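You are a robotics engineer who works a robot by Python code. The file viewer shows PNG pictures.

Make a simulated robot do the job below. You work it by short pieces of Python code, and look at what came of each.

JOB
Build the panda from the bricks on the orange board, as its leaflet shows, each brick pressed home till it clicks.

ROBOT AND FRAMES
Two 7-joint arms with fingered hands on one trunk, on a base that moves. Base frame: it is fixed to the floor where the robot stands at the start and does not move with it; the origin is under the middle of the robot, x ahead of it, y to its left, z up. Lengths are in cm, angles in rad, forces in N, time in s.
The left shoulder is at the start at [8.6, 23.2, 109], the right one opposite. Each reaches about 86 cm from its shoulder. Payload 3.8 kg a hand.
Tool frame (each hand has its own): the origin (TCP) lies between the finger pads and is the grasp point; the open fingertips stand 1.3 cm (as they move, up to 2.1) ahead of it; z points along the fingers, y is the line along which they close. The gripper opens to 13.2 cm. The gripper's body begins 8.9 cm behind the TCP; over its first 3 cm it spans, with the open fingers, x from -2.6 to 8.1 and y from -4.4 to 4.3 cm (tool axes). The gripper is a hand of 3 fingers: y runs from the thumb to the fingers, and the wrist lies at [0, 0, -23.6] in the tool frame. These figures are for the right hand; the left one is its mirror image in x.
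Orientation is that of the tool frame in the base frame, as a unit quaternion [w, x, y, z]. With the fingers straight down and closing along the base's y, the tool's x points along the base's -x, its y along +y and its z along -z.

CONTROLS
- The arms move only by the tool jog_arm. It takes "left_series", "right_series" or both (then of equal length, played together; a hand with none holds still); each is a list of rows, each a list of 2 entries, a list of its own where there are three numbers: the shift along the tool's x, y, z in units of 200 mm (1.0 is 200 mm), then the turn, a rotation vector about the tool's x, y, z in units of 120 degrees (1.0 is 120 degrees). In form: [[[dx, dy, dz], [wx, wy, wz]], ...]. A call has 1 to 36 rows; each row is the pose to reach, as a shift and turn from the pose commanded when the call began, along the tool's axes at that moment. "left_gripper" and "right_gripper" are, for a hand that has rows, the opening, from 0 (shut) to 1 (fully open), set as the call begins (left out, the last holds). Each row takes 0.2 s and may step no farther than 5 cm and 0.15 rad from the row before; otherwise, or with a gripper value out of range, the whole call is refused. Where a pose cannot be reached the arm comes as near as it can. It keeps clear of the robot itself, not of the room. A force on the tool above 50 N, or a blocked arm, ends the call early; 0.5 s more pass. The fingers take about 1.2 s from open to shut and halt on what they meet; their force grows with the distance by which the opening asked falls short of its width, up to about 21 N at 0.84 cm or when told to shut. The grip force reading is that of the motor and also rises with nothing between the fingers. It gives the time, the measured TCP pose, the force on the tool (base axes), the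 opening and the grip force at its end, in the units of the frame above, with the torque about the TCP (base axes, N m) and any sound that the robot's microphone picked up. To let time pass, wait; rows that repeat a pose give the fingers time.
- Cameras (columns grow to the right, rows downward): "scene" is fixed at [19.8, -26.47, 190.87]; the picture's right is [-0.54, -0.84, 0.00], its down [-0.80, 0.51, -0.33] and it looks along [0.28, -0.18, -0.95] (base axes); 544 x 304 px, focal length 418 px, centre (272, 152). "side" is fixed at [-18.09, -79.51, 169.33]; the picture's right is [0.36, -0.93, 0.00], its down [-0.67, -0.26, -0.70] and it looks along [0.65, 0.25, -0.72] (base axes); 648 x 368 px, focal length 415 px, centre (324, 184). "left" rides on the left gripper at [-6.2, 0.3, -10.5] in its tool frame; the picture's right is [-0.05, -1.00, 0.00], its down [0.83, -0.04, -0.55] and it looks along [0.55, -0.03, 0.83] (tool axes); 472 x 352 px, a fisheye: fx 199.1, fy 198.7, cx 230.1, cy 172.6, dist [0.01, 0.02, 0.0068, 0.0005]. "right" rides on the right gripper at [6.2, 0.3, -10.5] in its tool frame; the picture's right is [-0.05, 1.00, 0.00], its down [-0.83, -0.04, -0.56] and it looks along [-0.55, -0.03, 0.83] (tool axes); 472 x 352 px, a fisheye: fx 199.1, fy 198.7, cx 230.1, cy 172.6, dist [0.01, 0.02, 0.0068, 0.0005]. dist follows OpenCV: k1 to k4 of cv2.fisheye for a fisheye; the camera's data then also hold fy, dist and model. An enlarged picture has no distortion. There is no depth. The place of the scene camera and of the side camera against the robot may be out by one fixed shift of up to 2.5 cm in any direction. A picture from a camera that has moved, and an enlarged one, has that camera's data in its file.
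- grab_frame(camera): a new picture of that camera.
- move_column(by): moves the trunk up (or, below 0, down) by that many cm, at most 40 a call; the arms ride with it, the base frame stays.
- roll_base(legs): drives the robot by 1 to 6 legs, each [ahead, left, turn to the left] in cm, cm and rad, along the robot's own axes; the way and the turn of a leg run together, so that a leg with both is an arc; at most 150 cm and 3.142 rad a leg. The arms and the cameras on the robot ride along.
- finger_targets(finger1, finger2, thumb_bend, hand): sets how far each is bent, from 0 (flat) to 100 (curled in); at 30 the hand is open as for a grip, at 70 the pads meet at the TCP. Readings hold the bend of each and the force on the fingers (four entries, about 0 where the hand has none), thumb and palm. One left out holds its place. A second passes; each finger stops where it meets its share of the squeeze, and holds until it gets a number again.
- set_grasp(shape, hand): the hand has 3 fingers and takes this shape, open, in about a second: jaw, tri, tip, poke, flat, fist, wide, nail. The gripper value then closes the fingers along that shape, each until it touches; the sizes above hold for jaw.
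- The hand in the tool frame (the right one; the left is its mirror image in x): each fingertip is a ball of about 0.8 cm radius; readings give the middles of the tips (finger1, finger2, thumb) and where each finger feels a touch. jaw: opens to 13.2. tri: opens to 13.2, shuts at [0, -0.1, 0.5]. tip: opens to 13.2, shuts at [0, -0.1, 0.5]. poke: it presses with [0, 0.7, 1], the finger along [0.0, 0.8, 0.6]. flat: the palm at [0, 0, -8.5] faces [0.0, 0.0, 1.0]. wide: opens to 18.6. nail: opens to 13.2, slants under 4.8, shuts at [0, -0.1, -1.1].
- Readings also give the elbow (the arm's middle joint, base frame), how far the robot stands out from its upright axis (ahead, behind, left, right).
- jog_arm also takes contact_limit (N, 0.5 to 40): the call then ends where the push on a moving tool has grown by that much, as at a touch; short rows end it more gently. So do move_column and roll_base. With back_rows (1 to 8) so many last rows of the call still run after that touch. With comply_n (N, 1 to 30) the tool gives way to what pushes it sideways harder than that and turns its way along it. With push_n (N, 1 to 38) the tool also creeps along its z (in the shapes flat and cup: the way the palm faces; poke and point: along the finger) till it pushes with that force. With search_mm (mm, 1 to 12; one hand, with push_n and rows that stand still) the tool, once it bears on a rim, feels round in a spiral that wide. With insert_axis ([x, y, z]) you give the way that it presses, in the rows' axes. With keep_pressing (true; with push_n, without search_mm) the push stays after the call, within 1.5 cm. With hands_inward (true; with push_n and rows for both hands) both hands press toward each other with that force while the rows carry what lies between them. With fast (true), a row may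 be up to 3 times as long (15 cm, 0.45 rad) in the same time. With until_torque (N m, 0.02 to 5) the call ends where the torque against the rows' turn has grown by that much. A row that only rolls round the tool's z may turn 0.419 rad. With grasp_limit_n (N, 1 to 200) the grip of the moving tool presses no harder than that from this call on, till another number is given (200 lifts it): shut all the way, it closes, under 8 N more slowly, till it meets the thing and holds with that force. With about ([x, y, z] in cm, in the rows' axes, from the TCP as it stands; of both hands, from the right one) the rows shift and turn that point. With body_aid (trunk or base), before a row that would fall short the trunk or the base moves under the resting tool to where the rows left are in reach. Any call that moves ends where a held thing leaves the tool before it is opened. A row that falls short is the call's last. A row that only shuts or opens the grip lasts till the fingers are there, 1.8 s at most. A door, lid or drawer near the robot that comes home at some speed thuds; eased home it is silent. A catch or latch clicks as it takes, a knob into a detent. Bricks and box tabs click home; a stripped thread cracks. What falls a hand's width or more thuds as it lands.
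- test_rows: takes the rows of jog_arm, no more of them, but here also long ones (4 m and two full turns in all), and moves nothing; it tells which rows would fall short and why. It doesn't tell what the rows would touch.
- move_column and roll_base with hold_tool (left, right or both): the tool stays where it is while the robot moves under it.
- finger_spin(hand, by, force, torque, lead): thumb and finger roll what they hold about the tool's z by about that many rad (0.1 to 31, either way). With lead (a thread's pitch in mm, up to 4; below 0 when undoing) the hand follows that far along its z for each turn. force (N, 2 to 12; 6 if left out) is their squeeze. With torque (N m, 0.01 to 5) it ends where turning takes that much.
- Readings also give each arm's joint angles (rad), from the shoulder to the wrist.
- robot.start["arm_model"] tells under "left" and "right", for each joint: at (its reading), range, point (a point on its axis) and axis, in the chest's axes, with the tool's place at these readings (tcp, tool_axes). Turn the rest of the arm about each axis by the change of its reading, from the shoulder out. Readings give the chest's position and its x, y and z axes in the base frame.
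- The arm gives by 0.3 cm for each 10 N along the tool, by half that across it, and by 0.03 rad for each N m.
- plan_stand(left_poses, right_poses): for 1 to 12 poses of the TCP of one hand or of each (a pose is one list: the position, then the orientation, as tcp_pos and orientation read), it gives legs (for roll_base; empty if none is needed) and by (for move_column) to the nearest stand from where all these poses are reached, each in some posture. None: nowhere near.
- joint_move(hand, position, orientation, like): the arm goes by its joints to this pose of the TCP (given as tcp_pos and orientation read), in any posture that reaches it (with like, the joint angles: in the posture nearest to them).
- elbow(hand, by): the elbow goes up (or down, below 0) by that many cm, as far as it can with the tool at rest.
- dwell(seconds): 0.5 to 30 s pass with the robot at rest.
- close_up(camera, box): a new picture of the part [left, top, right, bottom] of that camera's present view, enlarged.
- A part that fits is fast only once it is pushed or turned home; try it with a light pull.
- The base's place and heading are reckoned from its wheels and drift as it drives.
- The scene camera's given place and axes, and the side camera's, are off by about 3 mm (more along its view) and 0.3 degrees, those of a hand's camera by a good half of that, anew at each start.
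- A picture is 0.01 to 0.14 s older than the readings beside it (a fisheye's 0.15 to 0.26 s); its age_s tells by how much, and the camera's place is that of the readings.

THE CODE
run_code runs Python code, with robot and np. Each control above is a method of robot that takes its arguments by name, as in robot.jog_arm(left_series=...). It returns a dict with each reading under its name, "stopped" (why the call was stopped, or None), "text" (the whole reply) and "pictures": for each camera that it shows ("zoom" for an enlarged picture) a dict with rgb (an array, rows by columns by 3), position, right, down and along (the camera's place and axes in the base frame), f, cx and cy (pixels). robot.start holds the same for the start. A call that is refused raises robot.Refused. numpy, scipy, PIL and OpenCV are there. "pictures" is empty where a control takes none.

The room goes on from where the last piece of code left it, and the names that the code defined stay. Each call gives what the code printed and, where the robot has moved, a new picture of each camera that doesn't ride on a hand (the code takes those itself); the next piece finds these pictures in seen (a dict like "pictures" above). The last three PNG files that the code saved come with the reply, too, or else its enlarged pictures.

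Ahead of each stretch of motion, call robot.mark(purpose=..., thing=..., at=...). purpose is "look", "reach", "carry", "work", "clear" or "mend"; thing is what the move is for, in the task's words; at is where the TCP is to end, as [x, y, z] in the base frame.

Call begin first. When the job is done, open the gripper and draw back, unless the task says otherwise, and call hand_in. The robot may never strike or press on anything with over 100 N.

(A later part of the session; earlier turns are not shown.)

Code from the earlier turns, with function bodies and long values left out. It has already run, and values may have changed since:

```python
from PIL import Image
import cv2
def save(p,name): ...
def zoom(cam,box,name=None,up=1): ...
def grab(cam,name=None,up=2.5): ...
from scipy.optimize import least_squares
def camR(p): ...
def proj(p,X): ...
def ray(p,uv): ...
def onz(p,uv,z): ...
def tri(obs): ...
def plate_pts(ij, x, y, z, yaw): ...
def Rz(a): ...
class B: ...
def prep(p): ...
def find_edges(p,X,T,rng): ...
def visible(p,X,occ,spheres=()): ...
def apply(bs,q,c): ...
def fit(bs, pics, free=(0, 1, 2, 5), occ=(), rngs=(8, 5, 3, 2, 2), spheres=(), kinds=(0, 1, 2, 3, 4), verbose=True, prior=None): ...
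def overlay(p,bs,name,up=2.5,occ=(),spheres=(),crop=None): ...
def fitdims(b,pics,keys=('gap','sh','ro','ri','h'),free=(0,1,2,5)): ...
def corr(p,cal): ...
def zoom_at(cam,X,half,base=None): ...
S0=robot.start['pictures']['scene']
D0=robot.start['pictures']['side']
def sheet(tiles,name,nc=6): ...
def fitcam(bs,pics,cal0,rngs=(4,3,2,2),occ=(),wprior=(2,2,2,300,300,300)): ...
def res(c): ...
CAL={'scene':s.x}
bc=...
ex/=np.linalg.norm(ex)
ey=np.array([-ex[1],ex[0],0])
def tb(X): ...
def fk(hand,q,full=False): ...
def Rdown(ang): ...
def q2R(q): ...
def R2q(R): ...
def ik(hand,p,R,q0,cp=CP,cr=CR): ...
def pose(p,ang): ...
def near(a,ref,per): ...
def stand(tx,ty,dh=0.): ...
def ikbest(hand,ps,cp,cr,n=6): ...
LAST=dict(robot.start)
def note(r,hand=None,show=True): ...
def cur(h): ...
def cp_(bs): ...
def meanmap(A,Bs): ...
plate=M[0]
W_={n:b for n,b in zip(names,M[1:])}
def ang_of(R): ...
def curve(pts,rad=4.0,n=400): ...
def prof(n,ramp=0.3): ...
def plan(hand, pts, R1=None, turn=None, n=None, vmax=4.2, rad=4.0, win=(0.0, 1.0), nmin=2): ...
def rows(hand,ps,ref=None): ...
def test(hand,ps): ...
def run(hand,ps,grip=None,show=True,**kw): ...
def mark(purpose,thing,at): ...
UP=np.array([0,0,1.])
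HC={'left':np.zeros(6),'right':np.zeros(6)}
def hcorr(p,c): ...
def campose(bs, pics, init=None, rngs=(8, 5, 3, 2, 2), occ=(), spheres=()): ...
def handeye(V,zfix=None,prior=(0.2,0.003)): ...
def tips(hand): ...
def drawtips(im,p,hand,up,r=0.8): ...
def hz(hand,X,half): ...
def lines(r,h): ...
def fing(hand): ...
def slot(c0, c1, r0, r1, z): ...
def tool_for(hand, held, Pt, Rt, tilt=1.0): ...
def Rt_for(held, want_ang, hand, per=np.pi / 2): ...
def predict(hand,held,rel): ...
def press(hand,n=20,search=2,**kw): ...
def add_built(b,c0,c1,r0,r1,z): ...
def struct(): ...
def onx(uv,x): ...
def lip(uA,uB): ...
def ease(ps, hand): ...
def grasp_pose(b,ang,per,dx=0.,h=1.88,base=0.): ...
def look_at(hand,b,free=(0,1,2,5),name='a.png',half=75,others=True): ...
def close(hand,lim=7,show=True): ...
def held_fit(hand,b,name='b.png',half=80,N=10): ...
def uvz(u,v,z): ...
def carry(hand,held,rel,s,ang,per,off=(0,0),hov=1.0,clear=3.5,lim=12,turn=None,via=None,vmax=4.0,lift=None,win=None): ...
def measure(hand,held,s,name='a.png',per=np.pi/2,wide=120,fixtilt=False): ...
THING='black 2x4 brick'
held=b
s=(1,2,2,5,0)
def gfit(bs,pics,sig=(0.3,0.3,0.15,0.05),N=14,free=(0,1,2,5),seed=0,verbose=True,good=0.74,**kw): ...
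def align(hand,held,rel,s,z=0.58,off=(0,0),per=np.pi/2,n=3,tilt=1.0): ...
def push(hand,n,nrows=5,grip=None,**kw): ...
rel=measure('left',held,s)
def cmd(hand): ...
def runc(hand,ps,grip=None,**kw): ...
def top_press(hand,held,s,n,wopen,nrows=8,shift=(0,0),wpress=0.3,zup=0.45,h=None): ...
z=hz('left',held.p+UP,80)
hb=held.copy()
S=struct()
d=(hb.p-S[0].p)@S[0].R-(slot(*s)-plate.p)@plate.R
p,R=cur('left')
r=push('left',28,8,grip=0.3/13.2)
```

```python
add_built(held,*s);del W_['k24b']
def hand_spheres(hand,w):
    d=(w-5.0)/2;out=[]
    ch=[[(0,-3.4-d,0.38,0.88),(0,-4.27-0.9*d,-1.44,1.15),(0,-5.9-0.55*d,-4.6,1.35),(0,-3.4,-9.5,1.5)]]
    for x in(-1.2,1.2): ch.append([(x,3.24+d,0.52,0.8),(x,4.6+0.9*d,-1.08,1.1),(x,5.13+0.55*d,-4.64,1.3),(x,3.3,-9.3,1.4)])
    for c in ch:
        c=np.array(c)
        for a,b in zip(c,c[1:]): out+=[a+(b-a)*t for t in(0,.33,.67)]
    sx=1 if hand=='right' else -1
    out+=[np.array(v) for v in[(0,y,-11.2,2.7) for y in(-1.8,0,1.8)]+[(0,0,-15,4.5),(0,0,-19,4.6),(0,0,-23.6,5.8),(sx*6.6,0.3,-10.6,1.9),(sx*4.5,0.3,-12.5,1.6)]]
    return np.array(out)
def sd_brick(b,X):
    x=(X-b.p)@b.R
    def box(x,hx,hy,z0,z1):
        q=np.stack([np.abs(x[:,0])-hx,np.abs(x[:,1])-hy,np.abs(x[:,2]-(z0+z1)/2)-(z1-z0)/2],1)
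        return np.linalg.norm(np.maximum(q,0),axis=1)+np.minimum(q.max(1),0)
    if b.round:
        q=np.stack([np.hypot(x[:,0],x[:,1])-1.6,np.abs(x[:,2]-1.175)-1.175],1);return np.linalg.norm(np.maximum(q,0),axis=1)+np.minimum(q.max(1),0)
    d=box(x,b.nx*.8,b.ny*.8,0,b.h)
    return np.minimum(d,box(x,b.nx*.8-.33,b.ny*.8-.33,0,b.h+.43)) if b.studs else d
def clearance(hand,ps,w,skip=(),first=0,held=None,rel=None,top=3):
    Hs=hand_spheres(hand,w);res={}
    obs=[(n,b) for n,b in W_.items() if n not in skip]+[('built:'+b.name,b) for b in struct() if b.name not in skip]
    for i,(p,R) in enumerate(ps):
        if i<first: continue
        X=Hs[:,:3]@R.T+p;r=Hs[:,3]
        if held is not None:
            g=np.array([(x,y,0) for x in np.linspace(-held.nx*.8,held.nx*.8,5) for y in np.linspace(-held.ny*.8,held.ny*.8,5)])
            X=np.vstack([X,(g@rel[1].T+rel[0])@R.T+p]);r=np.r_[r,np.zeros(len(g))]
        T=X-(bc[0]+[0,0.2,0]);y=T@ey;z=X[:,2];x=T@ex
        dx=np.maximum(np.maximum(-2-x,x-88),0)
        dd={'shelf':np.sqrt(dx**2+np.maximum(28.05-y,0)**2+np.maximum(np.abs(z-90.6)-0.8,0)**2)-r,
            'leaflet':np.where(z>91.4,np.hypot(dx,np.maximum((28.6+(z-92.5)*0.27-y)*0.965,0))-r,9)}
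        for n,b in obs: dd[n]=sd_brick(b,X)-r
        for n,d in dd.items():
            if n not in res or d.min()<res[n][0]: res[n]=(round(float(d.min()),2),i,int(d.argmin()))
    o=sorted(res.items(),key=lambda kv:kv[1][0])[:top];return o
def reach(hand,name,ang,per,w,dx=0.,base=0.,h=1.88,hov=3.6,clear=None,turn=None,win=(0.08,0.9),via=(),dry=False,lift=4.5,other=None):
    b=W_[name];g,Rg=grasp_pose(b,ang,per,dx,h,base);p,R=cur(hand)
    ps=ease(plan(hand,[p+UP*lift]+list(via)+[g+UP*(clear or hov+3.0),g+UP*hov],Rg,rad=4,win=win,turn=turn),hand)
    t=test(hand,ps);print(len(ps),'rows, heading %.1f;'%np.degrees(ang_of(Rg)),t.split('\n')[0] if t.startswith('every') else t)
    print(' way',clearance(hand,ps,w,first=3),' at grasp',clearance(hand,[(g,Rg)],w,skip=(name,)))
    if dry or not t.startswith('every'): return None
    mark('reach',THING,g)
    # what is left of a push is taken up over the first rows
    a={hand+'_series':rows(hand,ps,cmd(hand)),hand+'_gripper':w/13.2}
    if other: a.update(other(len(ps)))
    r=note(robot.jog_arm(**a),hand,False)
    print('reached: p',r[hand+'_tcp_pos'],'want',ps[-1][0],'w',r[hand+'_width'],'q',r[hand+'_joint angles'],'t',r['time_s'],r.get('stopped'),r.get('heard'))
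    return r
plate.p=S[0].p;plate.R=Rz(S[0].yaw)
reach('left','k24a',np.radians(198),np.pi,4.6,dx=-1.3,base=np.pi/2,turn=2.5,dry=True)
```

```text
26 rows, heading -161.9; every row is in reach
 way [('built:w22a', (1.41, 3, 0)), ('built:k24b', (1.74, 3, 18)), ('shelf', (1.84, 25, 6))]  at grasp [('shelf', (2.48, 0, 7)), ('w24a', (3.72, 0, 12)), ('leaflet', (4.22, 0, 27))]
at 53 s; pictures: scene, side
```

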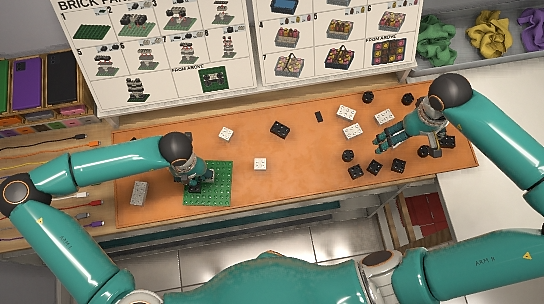

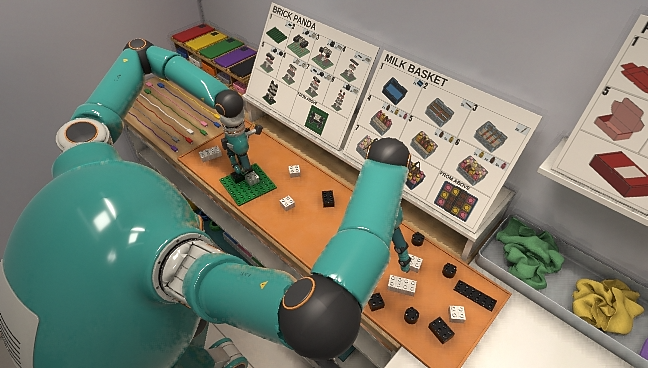

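```python
def plan_from(hand,start,*a,**k):
    keep=(LAST[hand+'_tcp_pos'],LAST[hand+'_orientation'])
    LAST[hand+'_tcp_pos']=list(start[0]);LAST[hand+'_orientation']=R2q(start[1])
    try: return plan(hand,*a,**k)
    finally: LAST[hand+'_tcp_pos'],LAST[hand+'_orientation']=keep
def reach(hand,name,ang,per,w,dx=0.,base=0.,h=1.88,hov=3.6,clear=None,turn=None,win=(0.0,0.92),via=(),dry=False,lift=4.0,other=None,pre=(0.8,1.7),rad=4):
    b=W_[name];g,Rg=grasp_pose(b,ang,per,dx,h,base);p,R=cur(hand)
    ps=[(p+UP*z,R) for z in pre];s0=ps[-1] if ps else (p,R)
    ps=ps+ease(plan_from(hand,s0,([p+UP*lift] if lift else [])+list(via)+[g+UP*(clear or hov+3.0),g+UP*hov],Rg,rad=rad,win=win,turn=turn),hand)
    t=test(hand,ps);print(len(ps),'rows, heading %.1f;'%np.degrees(ang_of(Rg)),t.split('\n')[0] if t.startswith('every') else t)
    print(' way',clearance(hand,ps,w,first=2),' at grasp',clearance(hand,[(g,Rg)],w,skip=(name,)))
    if dry or not t.startswith('every'): return None
    mark('reach',THING,g)
    a={hand+'_series':rows(hand,ps,cmd(hand)),hand+'_gripper':w/13.2}
    if other: a.update(other(len(ps)))
    r=note(robot.jog_arm(**a),hand,False)
    print('reached: p',r[hand+'_tcp_pos'],'want',ps[-1][0],'w',r[hand+'_width'],'q',r[hand+'_joint angles'],'t',r['time_s'],r.get('stopped'),r.get('heard'))
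    return r
reach('left','k24a',np.radians(198),np.pi,4.6,dx=-1.3,base=np.pi/2,turn=2.5)
b=W_['k24a'];look_at('left',b)
zz=zoom_at('side',plate.p+UP*1,40,corr(D0,CAL['side']));Image.fromarray(cv2.resize(zz['rgb'],None,fx=2,fy=2,interpolation=cv2.INTER_CUBIC)).save('c.png')
```

```text
26 rows, heading -161.9; every row is in reach
 way [('built:w22a', (1.38, 2, 0)), ('built:k24b', (1.67, 2, 18)), ('shelf', (1.84, 25, 6))]  at grasp [('shelf', (2.48, 0, 7)), ('w24a', (3.72, 0, 12)), ('leaflet', (4.22, 0, 27))]
reached: p [74.62, -12.37, 86.02] want [ 74.587 -12.753  86.36 ] w 4.46 q [2.007, 1.447, -1.574, 1.716, -1.374, 1.386, 1.393] t 58.0 None None
k24a [ 74.898 -13.804  80.667] yaw -72.05 tilt [0. 0.] {'n': 384, 'nv': 430, 'inl': 0.85, 'med': 0.24}
   moved from map [-0.14   0.17  -0.213] -0.1
at 58 s; pictures: scene, side, a.png, c.png
```

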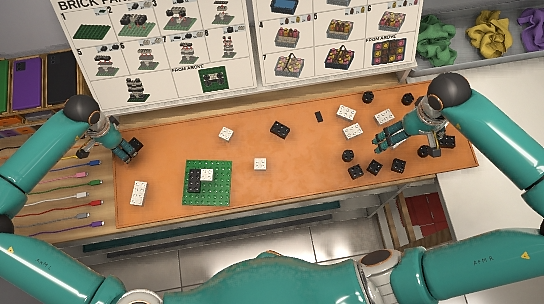

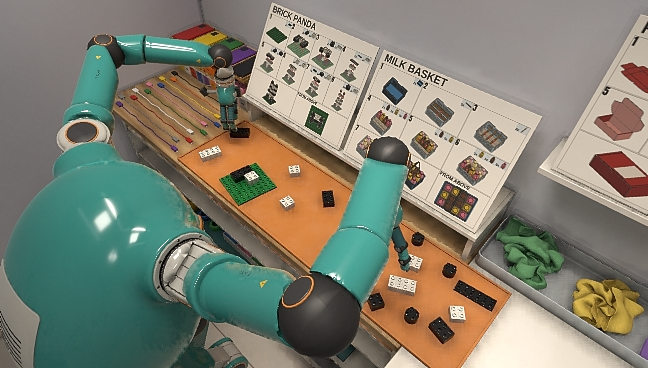

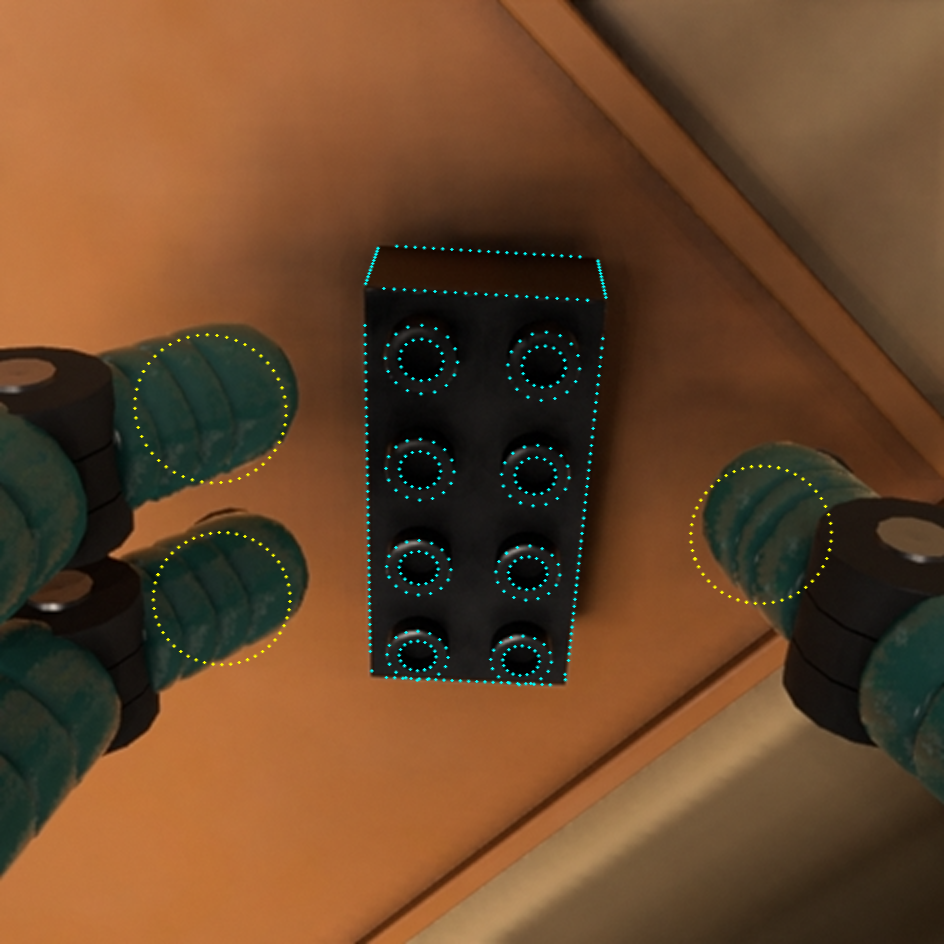

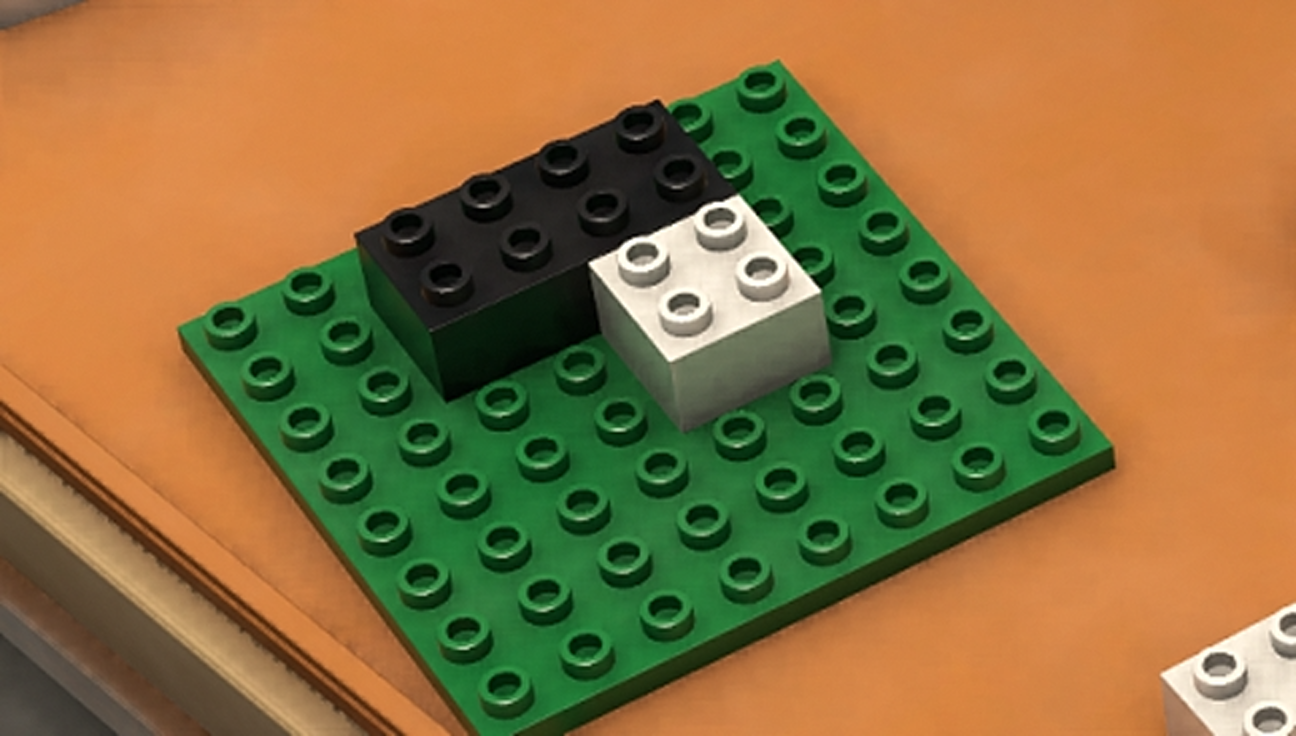

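```python
MOUNT={'right':(np.array([6.2,0.33,-10.5]),np.array([[-0.053,0.9986,0],[-0.8305,-0.044,-0.5553],[-0.5546,-0.0295,0.8316]])),
       'left':(np.array([-6.2,0.33,-10.5]),np.array([[-0.053,-0.9986,0],[0.8305,-0.044,-0.5553],[0.5546,-0.0295,0.8316]]))}
def sync(hand):
    q=robot.grab_frame(camera=hand)['pictures'][hand];t,M=MOUNT[hand];U,_,Vt=np.linalg.svd(M);M=U@Vt
    R=camR(q).T@M;p=q['position']-R@t
    LAST[hand+'_tcp_pos']=p.tolist();LAST[hand+'_orientation']=R2q(R);return q
def hz(hand,X,half):
    base=sync(hand)
    return hcorr(zoom_at(hand,X,half,hcorr(base,HC[hand])),HC[hand])
def tipcal(hand,name='a.png',init=None):
    base=sync(hand);z0=zoom_at(hand,cur(hand)[0]-UP*0.3,90 if LAST[hand+'_width']<6 else 135,base);prep(z0)
    c=np.array(HC[hand][:3]);rad=[0.76,0.76,0.86];p,R=cur(hand);T=tips(hand)
    for rng in(10,6,4,3):
        z=hcorr(z0,np.r_[c,0,0,0]);data=[]
        for k in range(3):
            d=T[k]-z['position'];d/=np.linalg.norm(d);inw=R[:,1]*(-1 if k<2 else 1);e1=inw-d*(inw@d);e1/=np.linalg.norm(e1)
            e2=np.cross(d,e1);e2*=np.sign(e2@(R[:,2]+R[:,0]*(1 if hand=='right' else -1)))
            t=np.radians(np.linspace(-35,85,25))[:,None];N=np.cos(t)*e1+np.sin(t)*e2;Tn=-np.sin(t)*e1+np.cos(t)*e2
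            e,n,st_,ok=find_edges(z,T[k]+rad[k]*N,Tn,rng);data.append((k,N[ok],e[ok],n[ok]))
        def res(x):
            zz=hcorr(z0,np.r_[x[:3],0,0,0]);r=[x[3],x[3],x[4]]
            return np.concatenate([((proj(zz,T[k]+r[k]*N)-e)*n).sum(1) for k,N,e,n in data]+[(x[3:]-[0.76,0.86])*100])
        s_=least_squares(res,np.r_[c,rad[0],rad[2]],loss='soft_l1');c=s_.x[:3];rad=[s_.x[3],s_.x[3],s_.x[4]]
    print('mount',c,'radii',rad,np.median(np.abs(s_.fun)))
    im=cv2.resize(z0['rgb'],None,fx=2,fy=2,interpolation=cv2.INTER_CUBIC)
    Image.fromarray(drawtips(im,hcorr(z0,np.r_[c,0,0,0]),hand,2)).save(name);return c
print(cur('left'));c=tipcal('left');print(cur('left'))
```

```text
(array([ 74.62, -12.37,  86.02]), array([[ 0.313, -0.95 ,  0.001],
       [-0.95 , -0.313,  0.004],
       [-0.004, -0.002, -1.   ]]))
mount [ 0.086  0.188 -0.482] radii [np.float64(0.7461135245124403), np.float64(0.7461135245124403), np.float64(0.8089124852937125)] 1.2313616308108355
(array([ 74.595, -12.306,  86.033]), array([[ 0.313, -0.95 , -0.   ],
       [-0.95 , -0.313,  0.005],
       [-0.004, -0.001, -1.   ]]))
at 58 s; pictures: a.png
```

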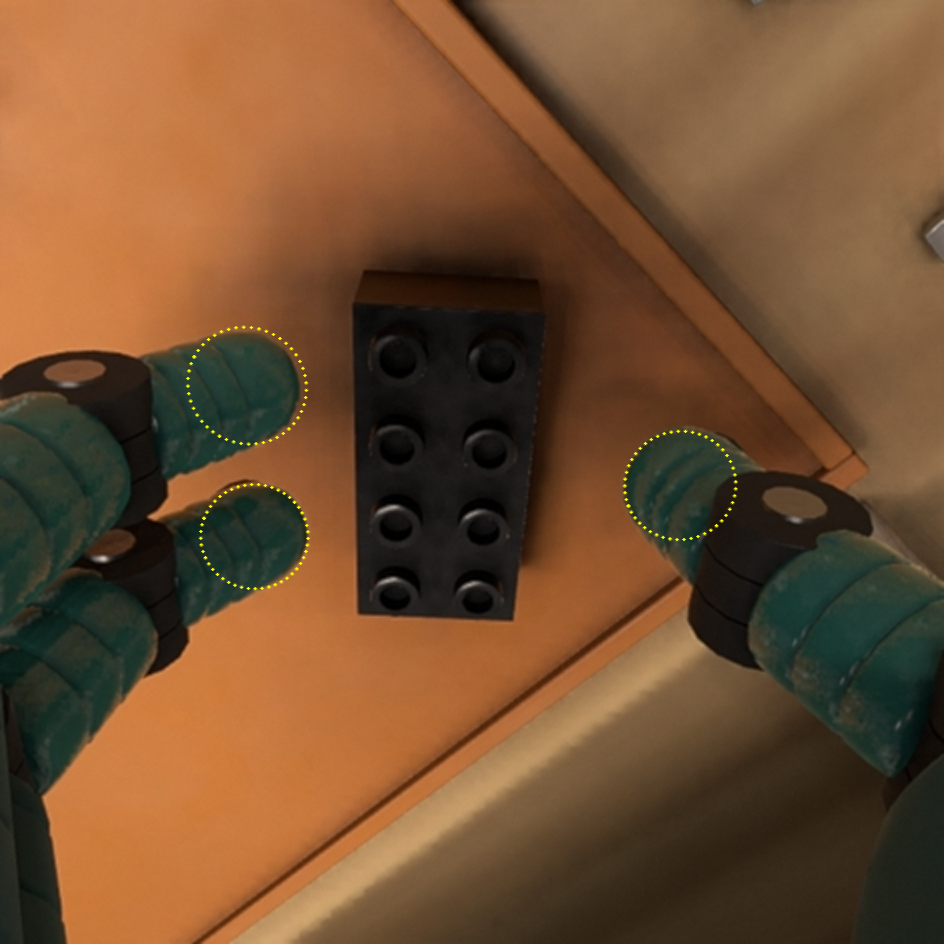

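```python
HC['left']=np.array([0.18,0.09,-0.33,0,0,0])
look_at('left',b,name=None)
def descend(hand,b,ang,per,dx=0.,base=0.,h=1.8,lim=7):
    g,Rg=grasp_pose(b,ang,per,dx,h,base)
    r=run(hand,plan(hand,[g+UP*2.0,g],Rg,n=4,rad=2),show=False)
    print('down: p',r[hand+'_tcp_pos'],'want',g,'F',r[hand+'_contact_force'],r.get('stopped'),r.get('heard'))
    if r.get('stopped') or np.linalg.norm(r[hand+'_contact_force'])>3.5: return None
    close(hand,lim);return held_fit(hand,b)
rel=descend('left',b,np.radians(198),np.pi,-1.35,np.pi/2)
held=b;s=(5,6,2,5,0)
Rt=Rt_for(held,plate.yaw-np.pi/2+2*np.pi,'left',np.pi);pt,R1=tool_for('left',held,slot(*s)+uvz(0.55,-0.3,1.0),Rt);print(np.degrees(ang_of(R1)))
p,R=cur('left');ps=plan('left',[p+UP*4.5,np.r_[pt[:2],pt[2]+3],pt],R1,rad=2,win=(0.12,0.85))
print(test('left',ps),clearance('left',ps,2.0,skip=('k24a',),first=1,held=held,rel=rel,top=5))
```

```text
k24a [ 74.814 -13.865  80.791] yaw -72.04 tilt [0. 0.] {'n': 385, 'nv': 430, 'inl': 0.86, 'med': 0.25}
   moved from map [-0.084 -0.061  0.125] 0.0
down: p [74.36, -12.67, 82.69] want [ 74.35  -12.596  82.591] F [0.3, 0.1, 0.5] None None
closed: p [74.34, -12.76, 83.04] F [-1.2, -0.5, 2.9] w 2.06 g 0.0 ff [0.3, 0.3, 0.0, 0.0, 0.5, 0.0] tips [[-1.2, 2.0, 0.56], [1.21, 1.99, 0.56], [0.03, -2.17, 0.55]] t 61.1 None None
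k24a [ 74.762 -14.073  81.075] yaw -71.57 tilt [0.145 0.172] {'n': 370, 'nv': 391, 'inl': 0.88, 'med': 0.27}
   in tool [ 1.304 -0.069  1.92 ] tips in brick [[-2.51, -2.06, 1.36], [-0.1, -2.05, 1.37], [-1.27, 2.11, 1.36]]
-124.37027908405057
every row is in reach
left fingertips at the last pose, as now bent (base frame): [[49.7, -30.8, 83.4], [51.6, -32.2, 83.4], [53.0, -28.1, 83.5]] [('built:w22a', (0.55, 9, 59)), ('built:plate', (0.57, 10, 35)), ('built:k24b', (1.65, 7, 39)), ('shelf', (2.7, 1, 6)), ('leaflet', (3.38, 1, 7))]
at 61 s; pictures: scene, side, b.png
```

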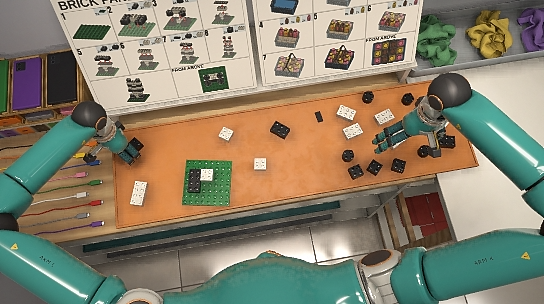

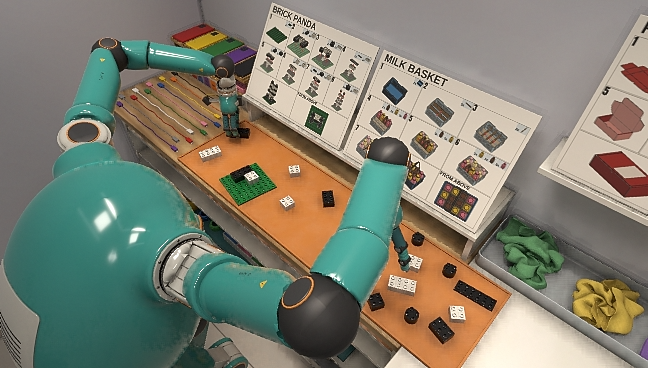

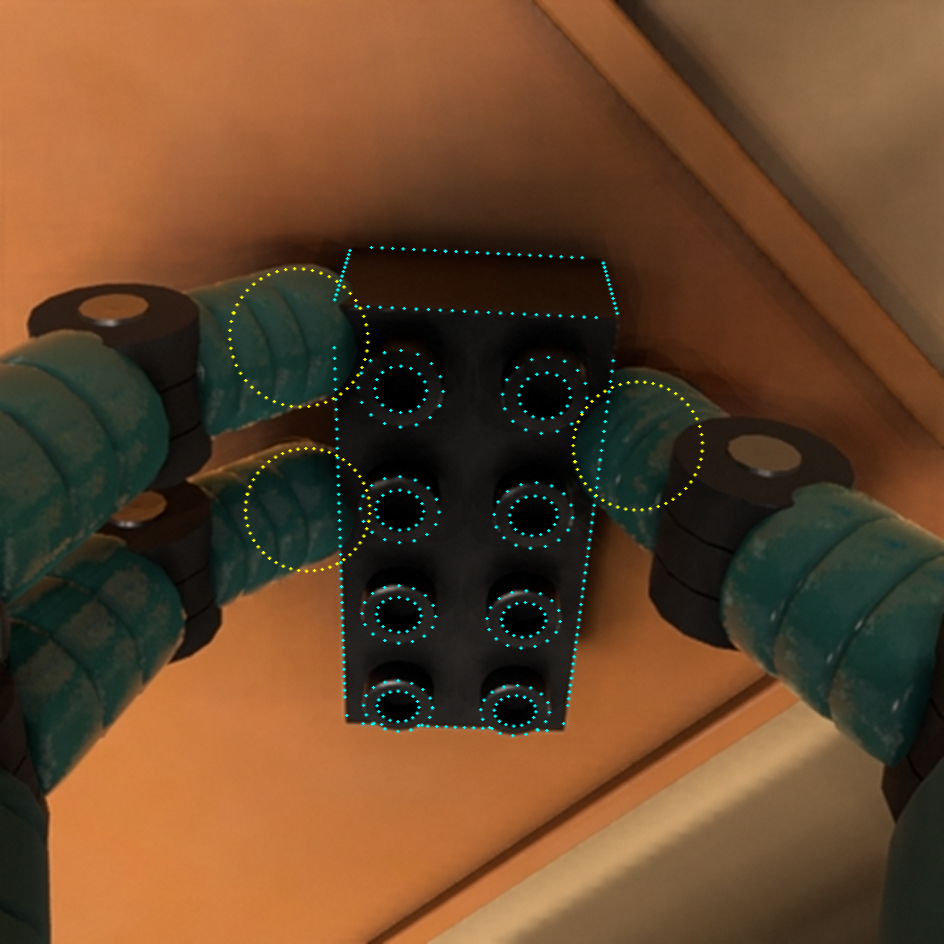

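```python
plate.p[2]=80.93
carry('left',held,rel,s,plate.yaw-np.pi/2+2*np.pi,np.pi,off=(0.6,-0.3),clear=4.0,lift=4.0,lim=12)
rel=measure('left',held,s)
```

```text
carried: 14 rows; p [51.78, -29.95, 84.1] F [-0.7, -0.6, 2.2] w 2.18 g 11.8 ff [0.0, 0.1, 0.0, 0.1, 0.0, 0.0] q [2.126, 0.967, -1.576, 2.182, -1.487, 1.307, 3.007] t 64.2 None None
k24a [ 52.878 -30.369  82.203] yaw -32.27 tilt [ 0.631 -2.857] {'n': 370, 'nv': 390, 'inl': 0.81, 'med': 0.3}
plate [ 55.638 -27.759  80.861] yaw -33.98 tilt [0.749 0.094] {'n': 1085, 'nv': 2451, 'inl': 0.3, 'med': 0.43}
   offset u 0.518 v -0.843 z 0.701  dyaw 1.73  tilt u 2.51 v 1.55
   in tool [ 1.27  -0.243  1.754] tips z [1.14 1.26 1.22]
at 64 s; pictures: scene, side, a.png
```

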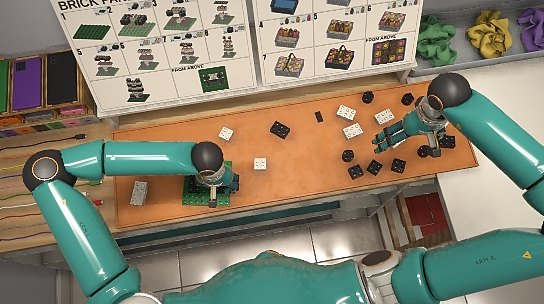

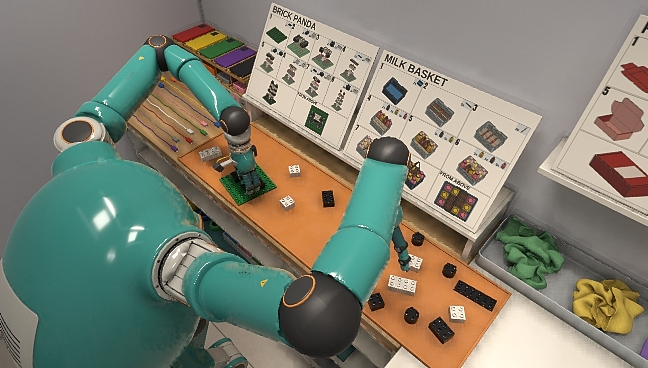

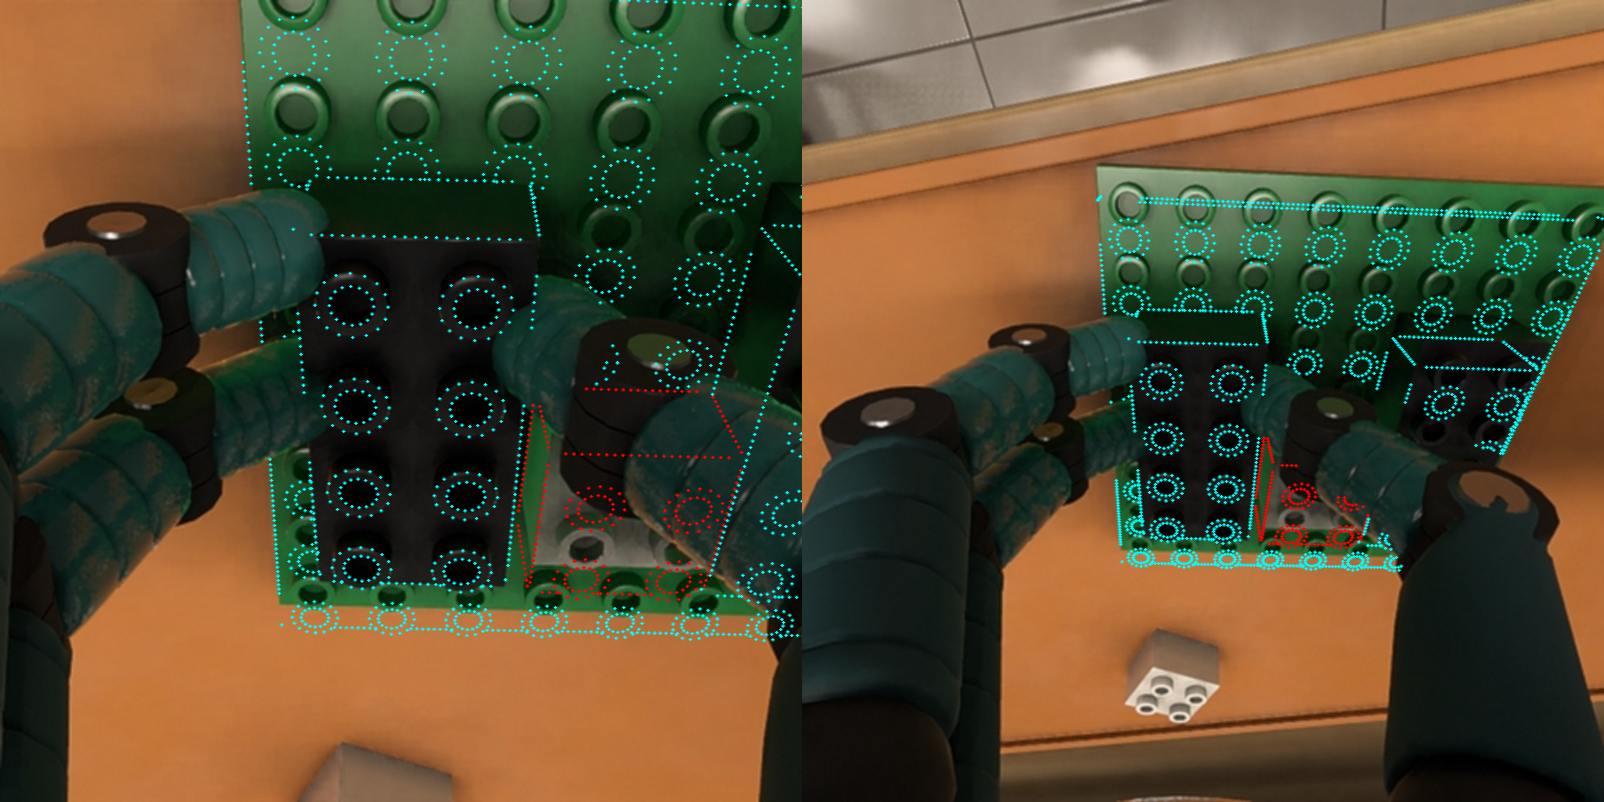

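```python
plate.R=Rz(plate.yaw);plate.p=plate.p+uvz(0,-0.8,0)
rel=measure('left',held,s)
zz=zoom_at('scene',plate.p+UP*1,45,corr(S0,CAL['scene']));Image.fromarray(cv2.resize(zz['rgb'],None,fx=2,fy=2,interpolation=cv2.INTER_CUBIC)).save('c.png')
print(np.degrees(ang_of(cur('left')[1])),np.degrees(cur('left')[1][:2,2]))
```

```text
k24a [ 52.894 -30.381  82.181] yaw -32.24 tilt [ 0.531 -2.706] {'n': 364, 'nv': 387, 'inl': 0.83, 'med': 0.33}
plate [ 55.041 -27.362  80.879] yaw -33.99 tilt [0.035 0.157] {'n': 2180, 'nv': 2358, 'inl': 0.78, 'med': 0.27}
   offset u 0.507 v -0.091 z 0.692  dyaw 1.76  tilt u 2.10 v 2.01
   in tool [ 1.29  -0.242  1.775] tips z [1.17 1.28 1.25]
-124.71187242638628 [0.239 0.159]
at 64 s; pictures: a.png, c.png
```

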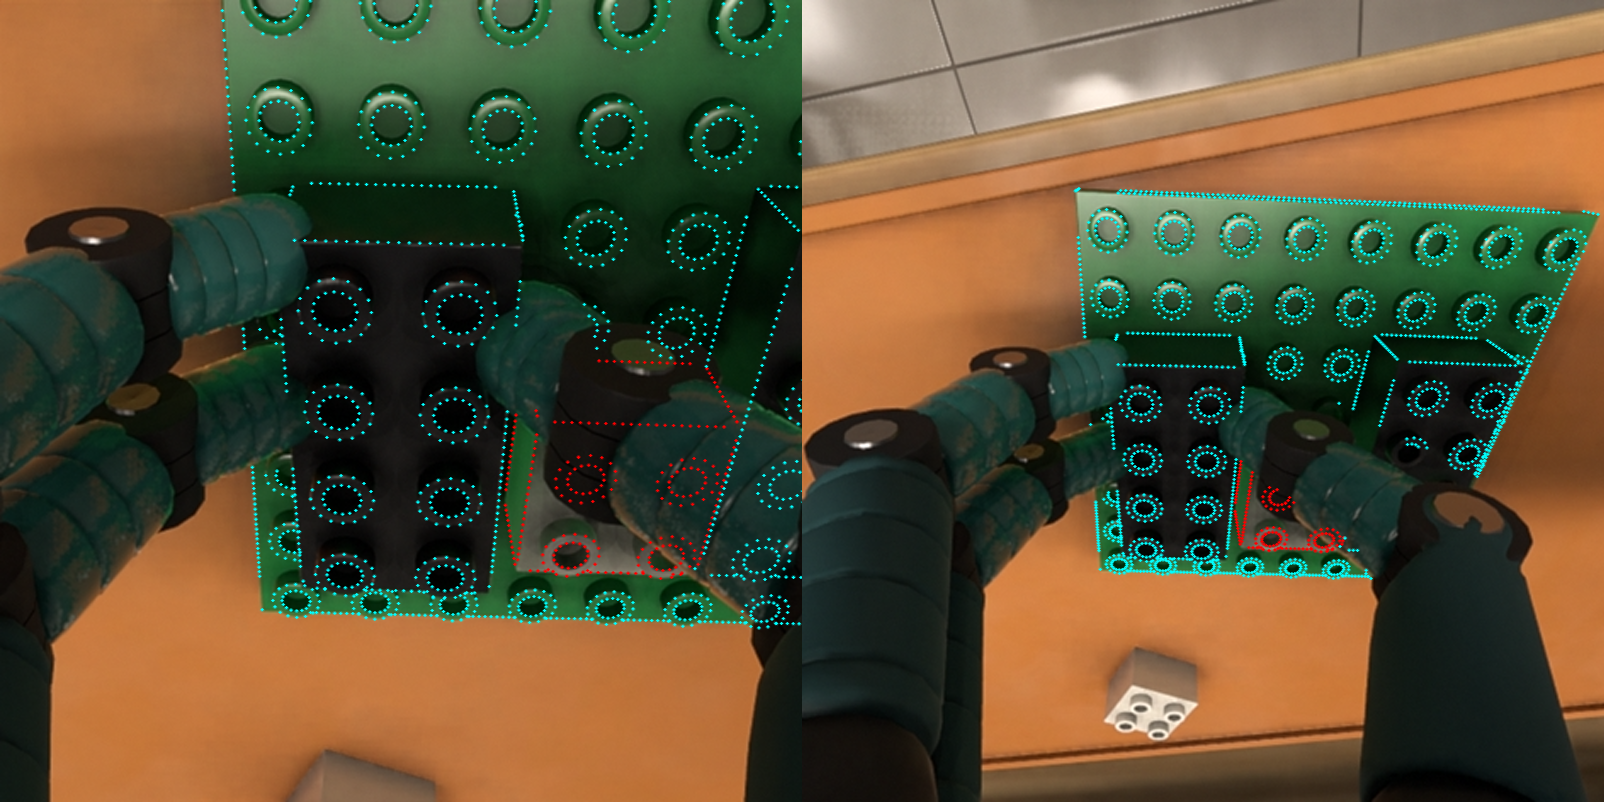

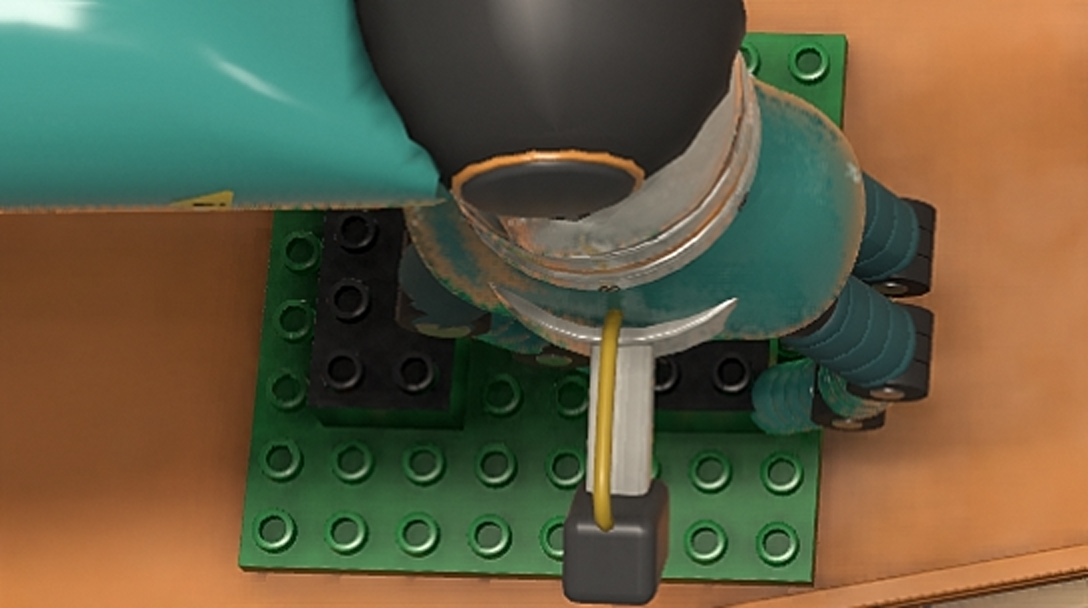

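```python
align('left',held,rel,s,z=0.55,off=(0.03,0))
rel=measure('left',held,s)
```

```text
aligned: p [52.02, -29.43, 83.77] want [ 52.034 -29.382  83.77 ] F [-0.1, 0.8, 2.5] t 65.1 None None
k24a [ 53.2   -30.025  82.031] yaw -34.62 tilt [ 2.248 -2.307] {'n': 364, 'nv': 388, 'inl': 0.85, 'med': 0.31}
plate [ 55.099 -27.289  80.846] yaw -34.65 tilt [-0.203  0.761] {'n': 2204, 'nv': 2365, 'inl': 0.81, 'med': 0.26}
   offset u 0.141 v 0.006 z 0.555  dyaw 0.07  tilt u 1.13 v 3.76
   in tool [ 1.257 -0.245  1.831] tips z [1.19 1.33 1.2 ]
at 65 s; pictures: scene, side, a.png
```

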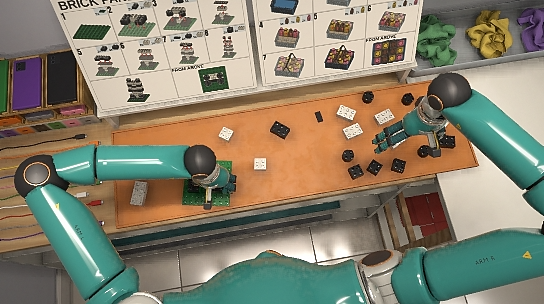

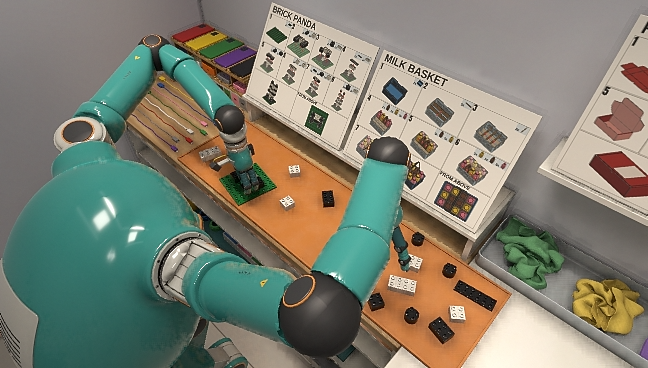

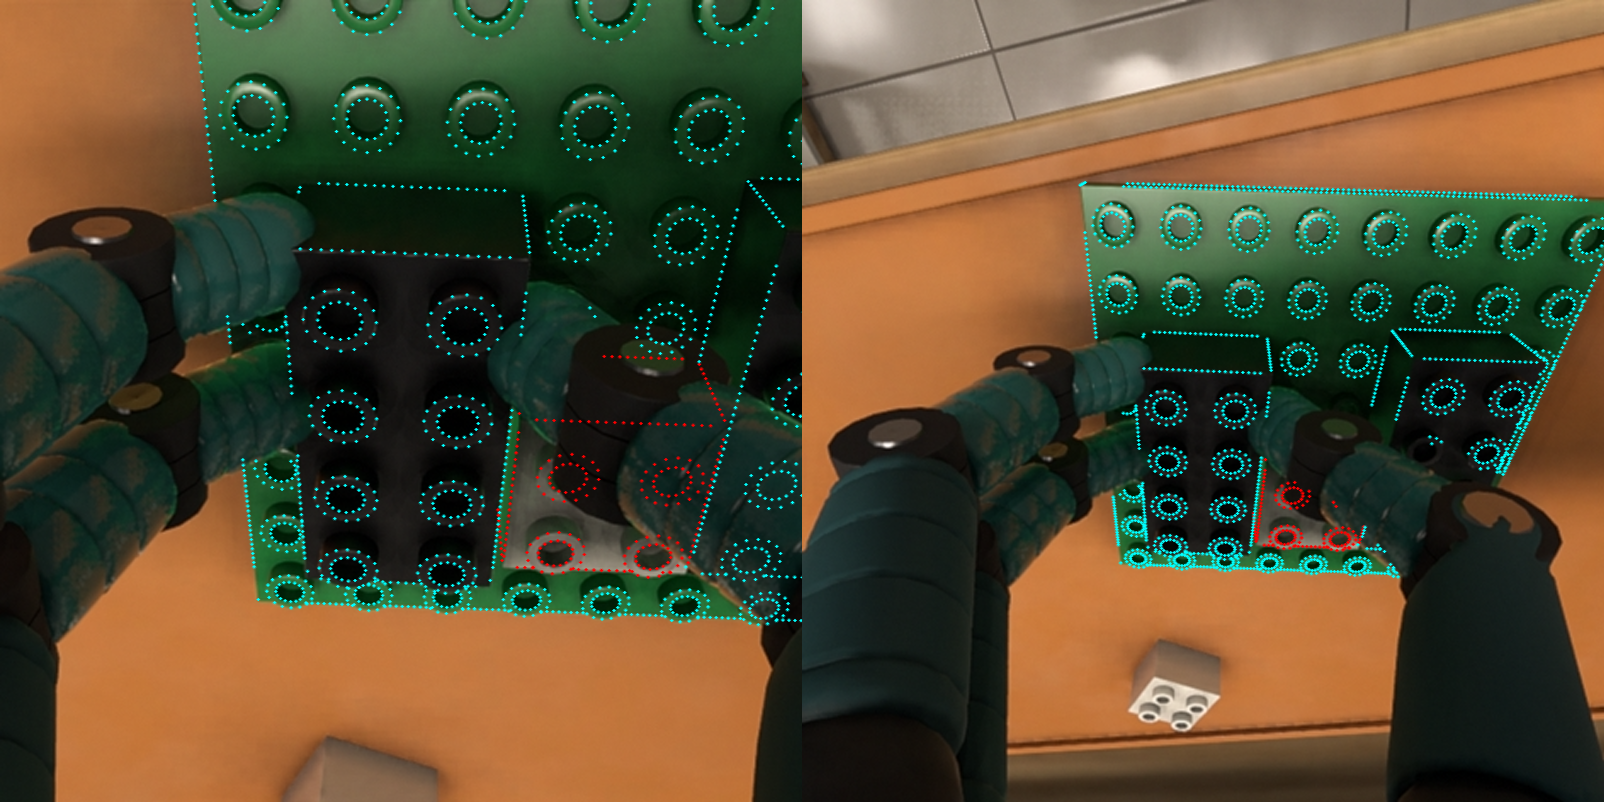

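```python
r=push('left',6,3,grip=0)
predict('left',held,rel);plate.R=Rz(plate.yaw)
rel=measure('left',held,s)
```

```text
pushed: moved [ 0.009 -0.095 -0.288] F [-0.5, 0.0, 0.5] mean [-0.5, 0.27, 1.65] T [-0.01, -0.03, 0.02] w 2.22 g 11.7 ff [3.8, 4.5, 0.0, 0.0, 8.4, 0.1] t 66.1 | stopped: None | heard: None
k24a [ 53.306 -30.325  82.041] yaw -34.54 tilt [ 0.773 -1.131] {'n': 377, 'nv': 400, 'inl': 0.81, 'med': 0.3}
plate [ 55.106 -27.538  80.987] yaw -33.99 tilt [0.058 0.093] {'n': 2265, 'nv': 2434, 'inl': 0.81, 'med': 0.26}
   offset u 0.119 v 0.066 z 0.447  dyaw -0.55  tilt u 0.62 v 1.28
   in tool [ 1.319 -0.22   1.627] tips z [1.07 1.13 1.03]
at 66 s; pictures: scene, side, a.png
```

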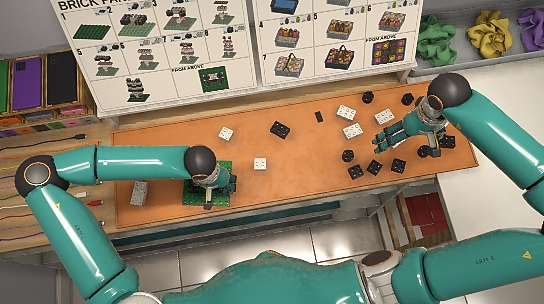

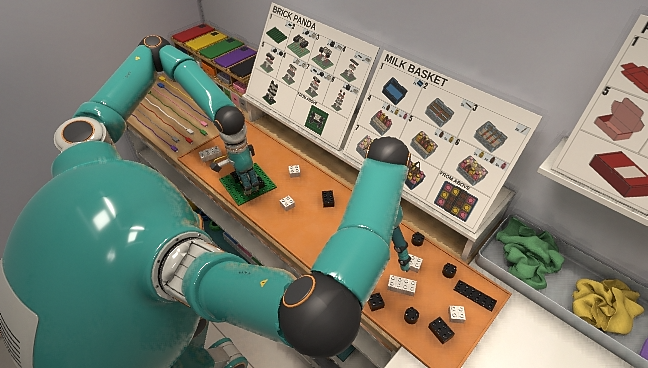

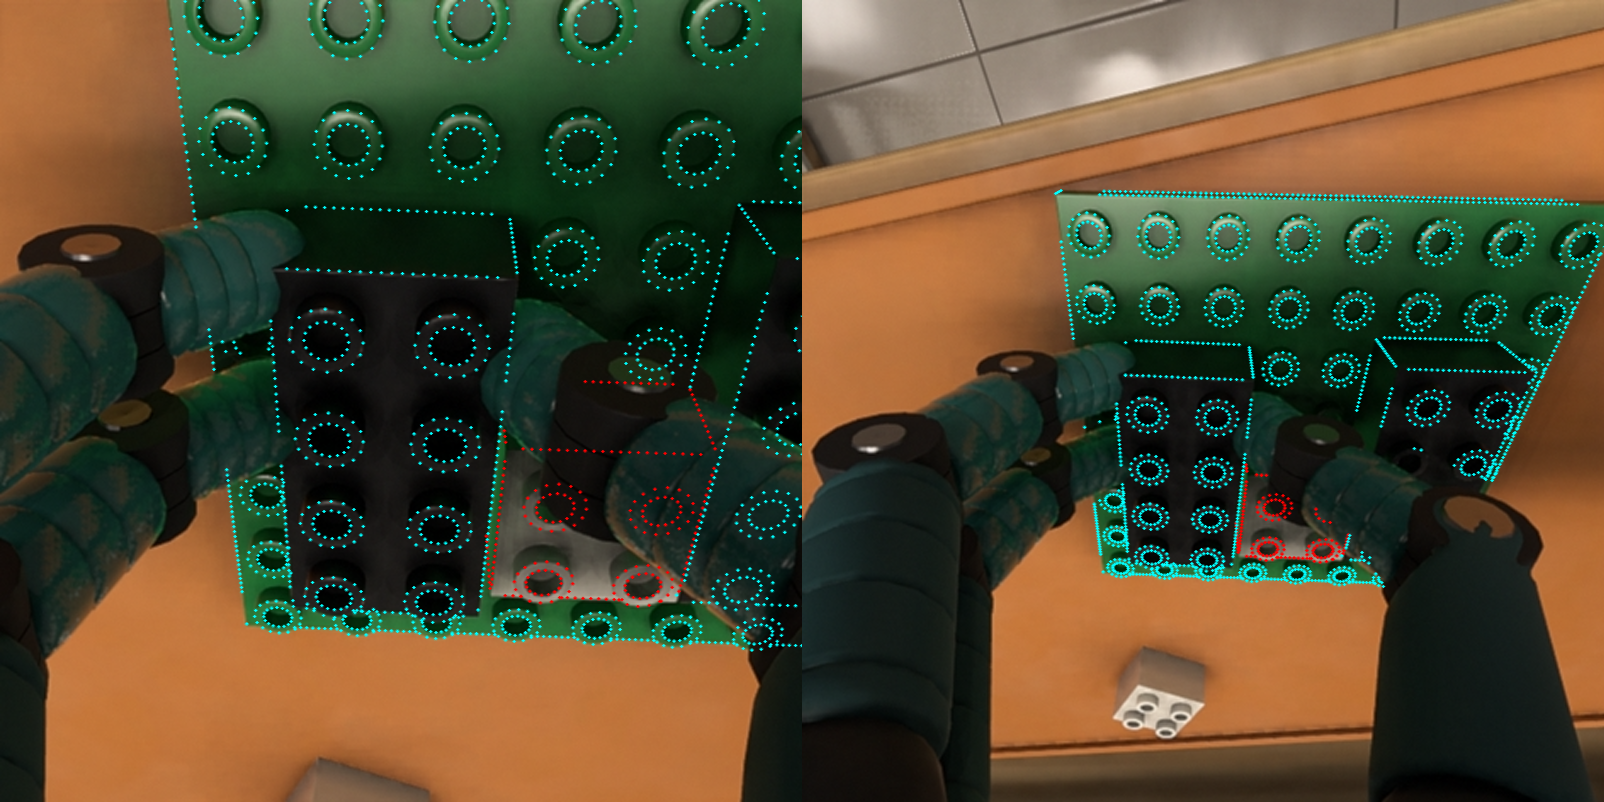

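```python
def nudge(hand,held,s,dz=0.,off=(0,0),yaw=True):
    d=(slot(*s)+uvz(off[0],off[1],0)-held.p);d[2]=dz
    Rr=plate.R.T@held.R;dy=-near(np.arctan2(Rr[1,0],Rr[0,0]),0,np.pi/2)*yaw
    p,R=cur(hand);D=Rz(dy);pt=held.p+d+D@(p-held.p)
    r=run(hand,[(pt,D@R),(pt,D@R)],show=False)
    print('nudged by',d,np.degrees(dy).round(2),'F',r[hand+'_contact_force'],'ff',r[hand+'_finger forces'],r.get('stopped'),r.get('heard'))
nudge('left',held,s,dz=0.03)
r=push('left',7,3,grip=0)
predict('left',held,rel);plate.R=Rz(plate.yaw)
rel=measure('left',held,s)
```

```text
nudged by [0.011 0.135 0.03 ] 0.55 F [-2.1, -0.1, 3.6] ff [0.0, 0.1, 0.1, 0.1, 0.0, 0.0] None None
pushed: moved [ 0.01 -0.23  0.09] F [-3.9, 1.2, 12.7] mean [-2.86, 0.19, 5.92] T [-0.04, 0.08, 0.13] w 2.25 g 12.2 ff [0.0, 0.0, 0.0, 0.0, 0.1, 0.1] t 67.6 | stopped: None | heard: None
k24a [ 53.382 -30.274  81.897] yaw -33.80 tilt [-0.004  0.733] {'n': 377, 'nv': 388, 'inl': 0.87, 'med': 0.26}
plate [ 55.134 -27.599  81.029] yaw -33.64 tilt [-0.015  0.064] {'n': 2291, 'nv': 2445, 'inl': 0.83, 'med': 0.24}
   offset u -0.002 v 0.024 z 0.266  dyaw -0.16  tilt u -0.56 v -0.36
   in tool [ 1.4   -0.205  1.768] tips z [1.24 1.23 1.46]
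at 68 s; pictures: scene, side, a.png
```

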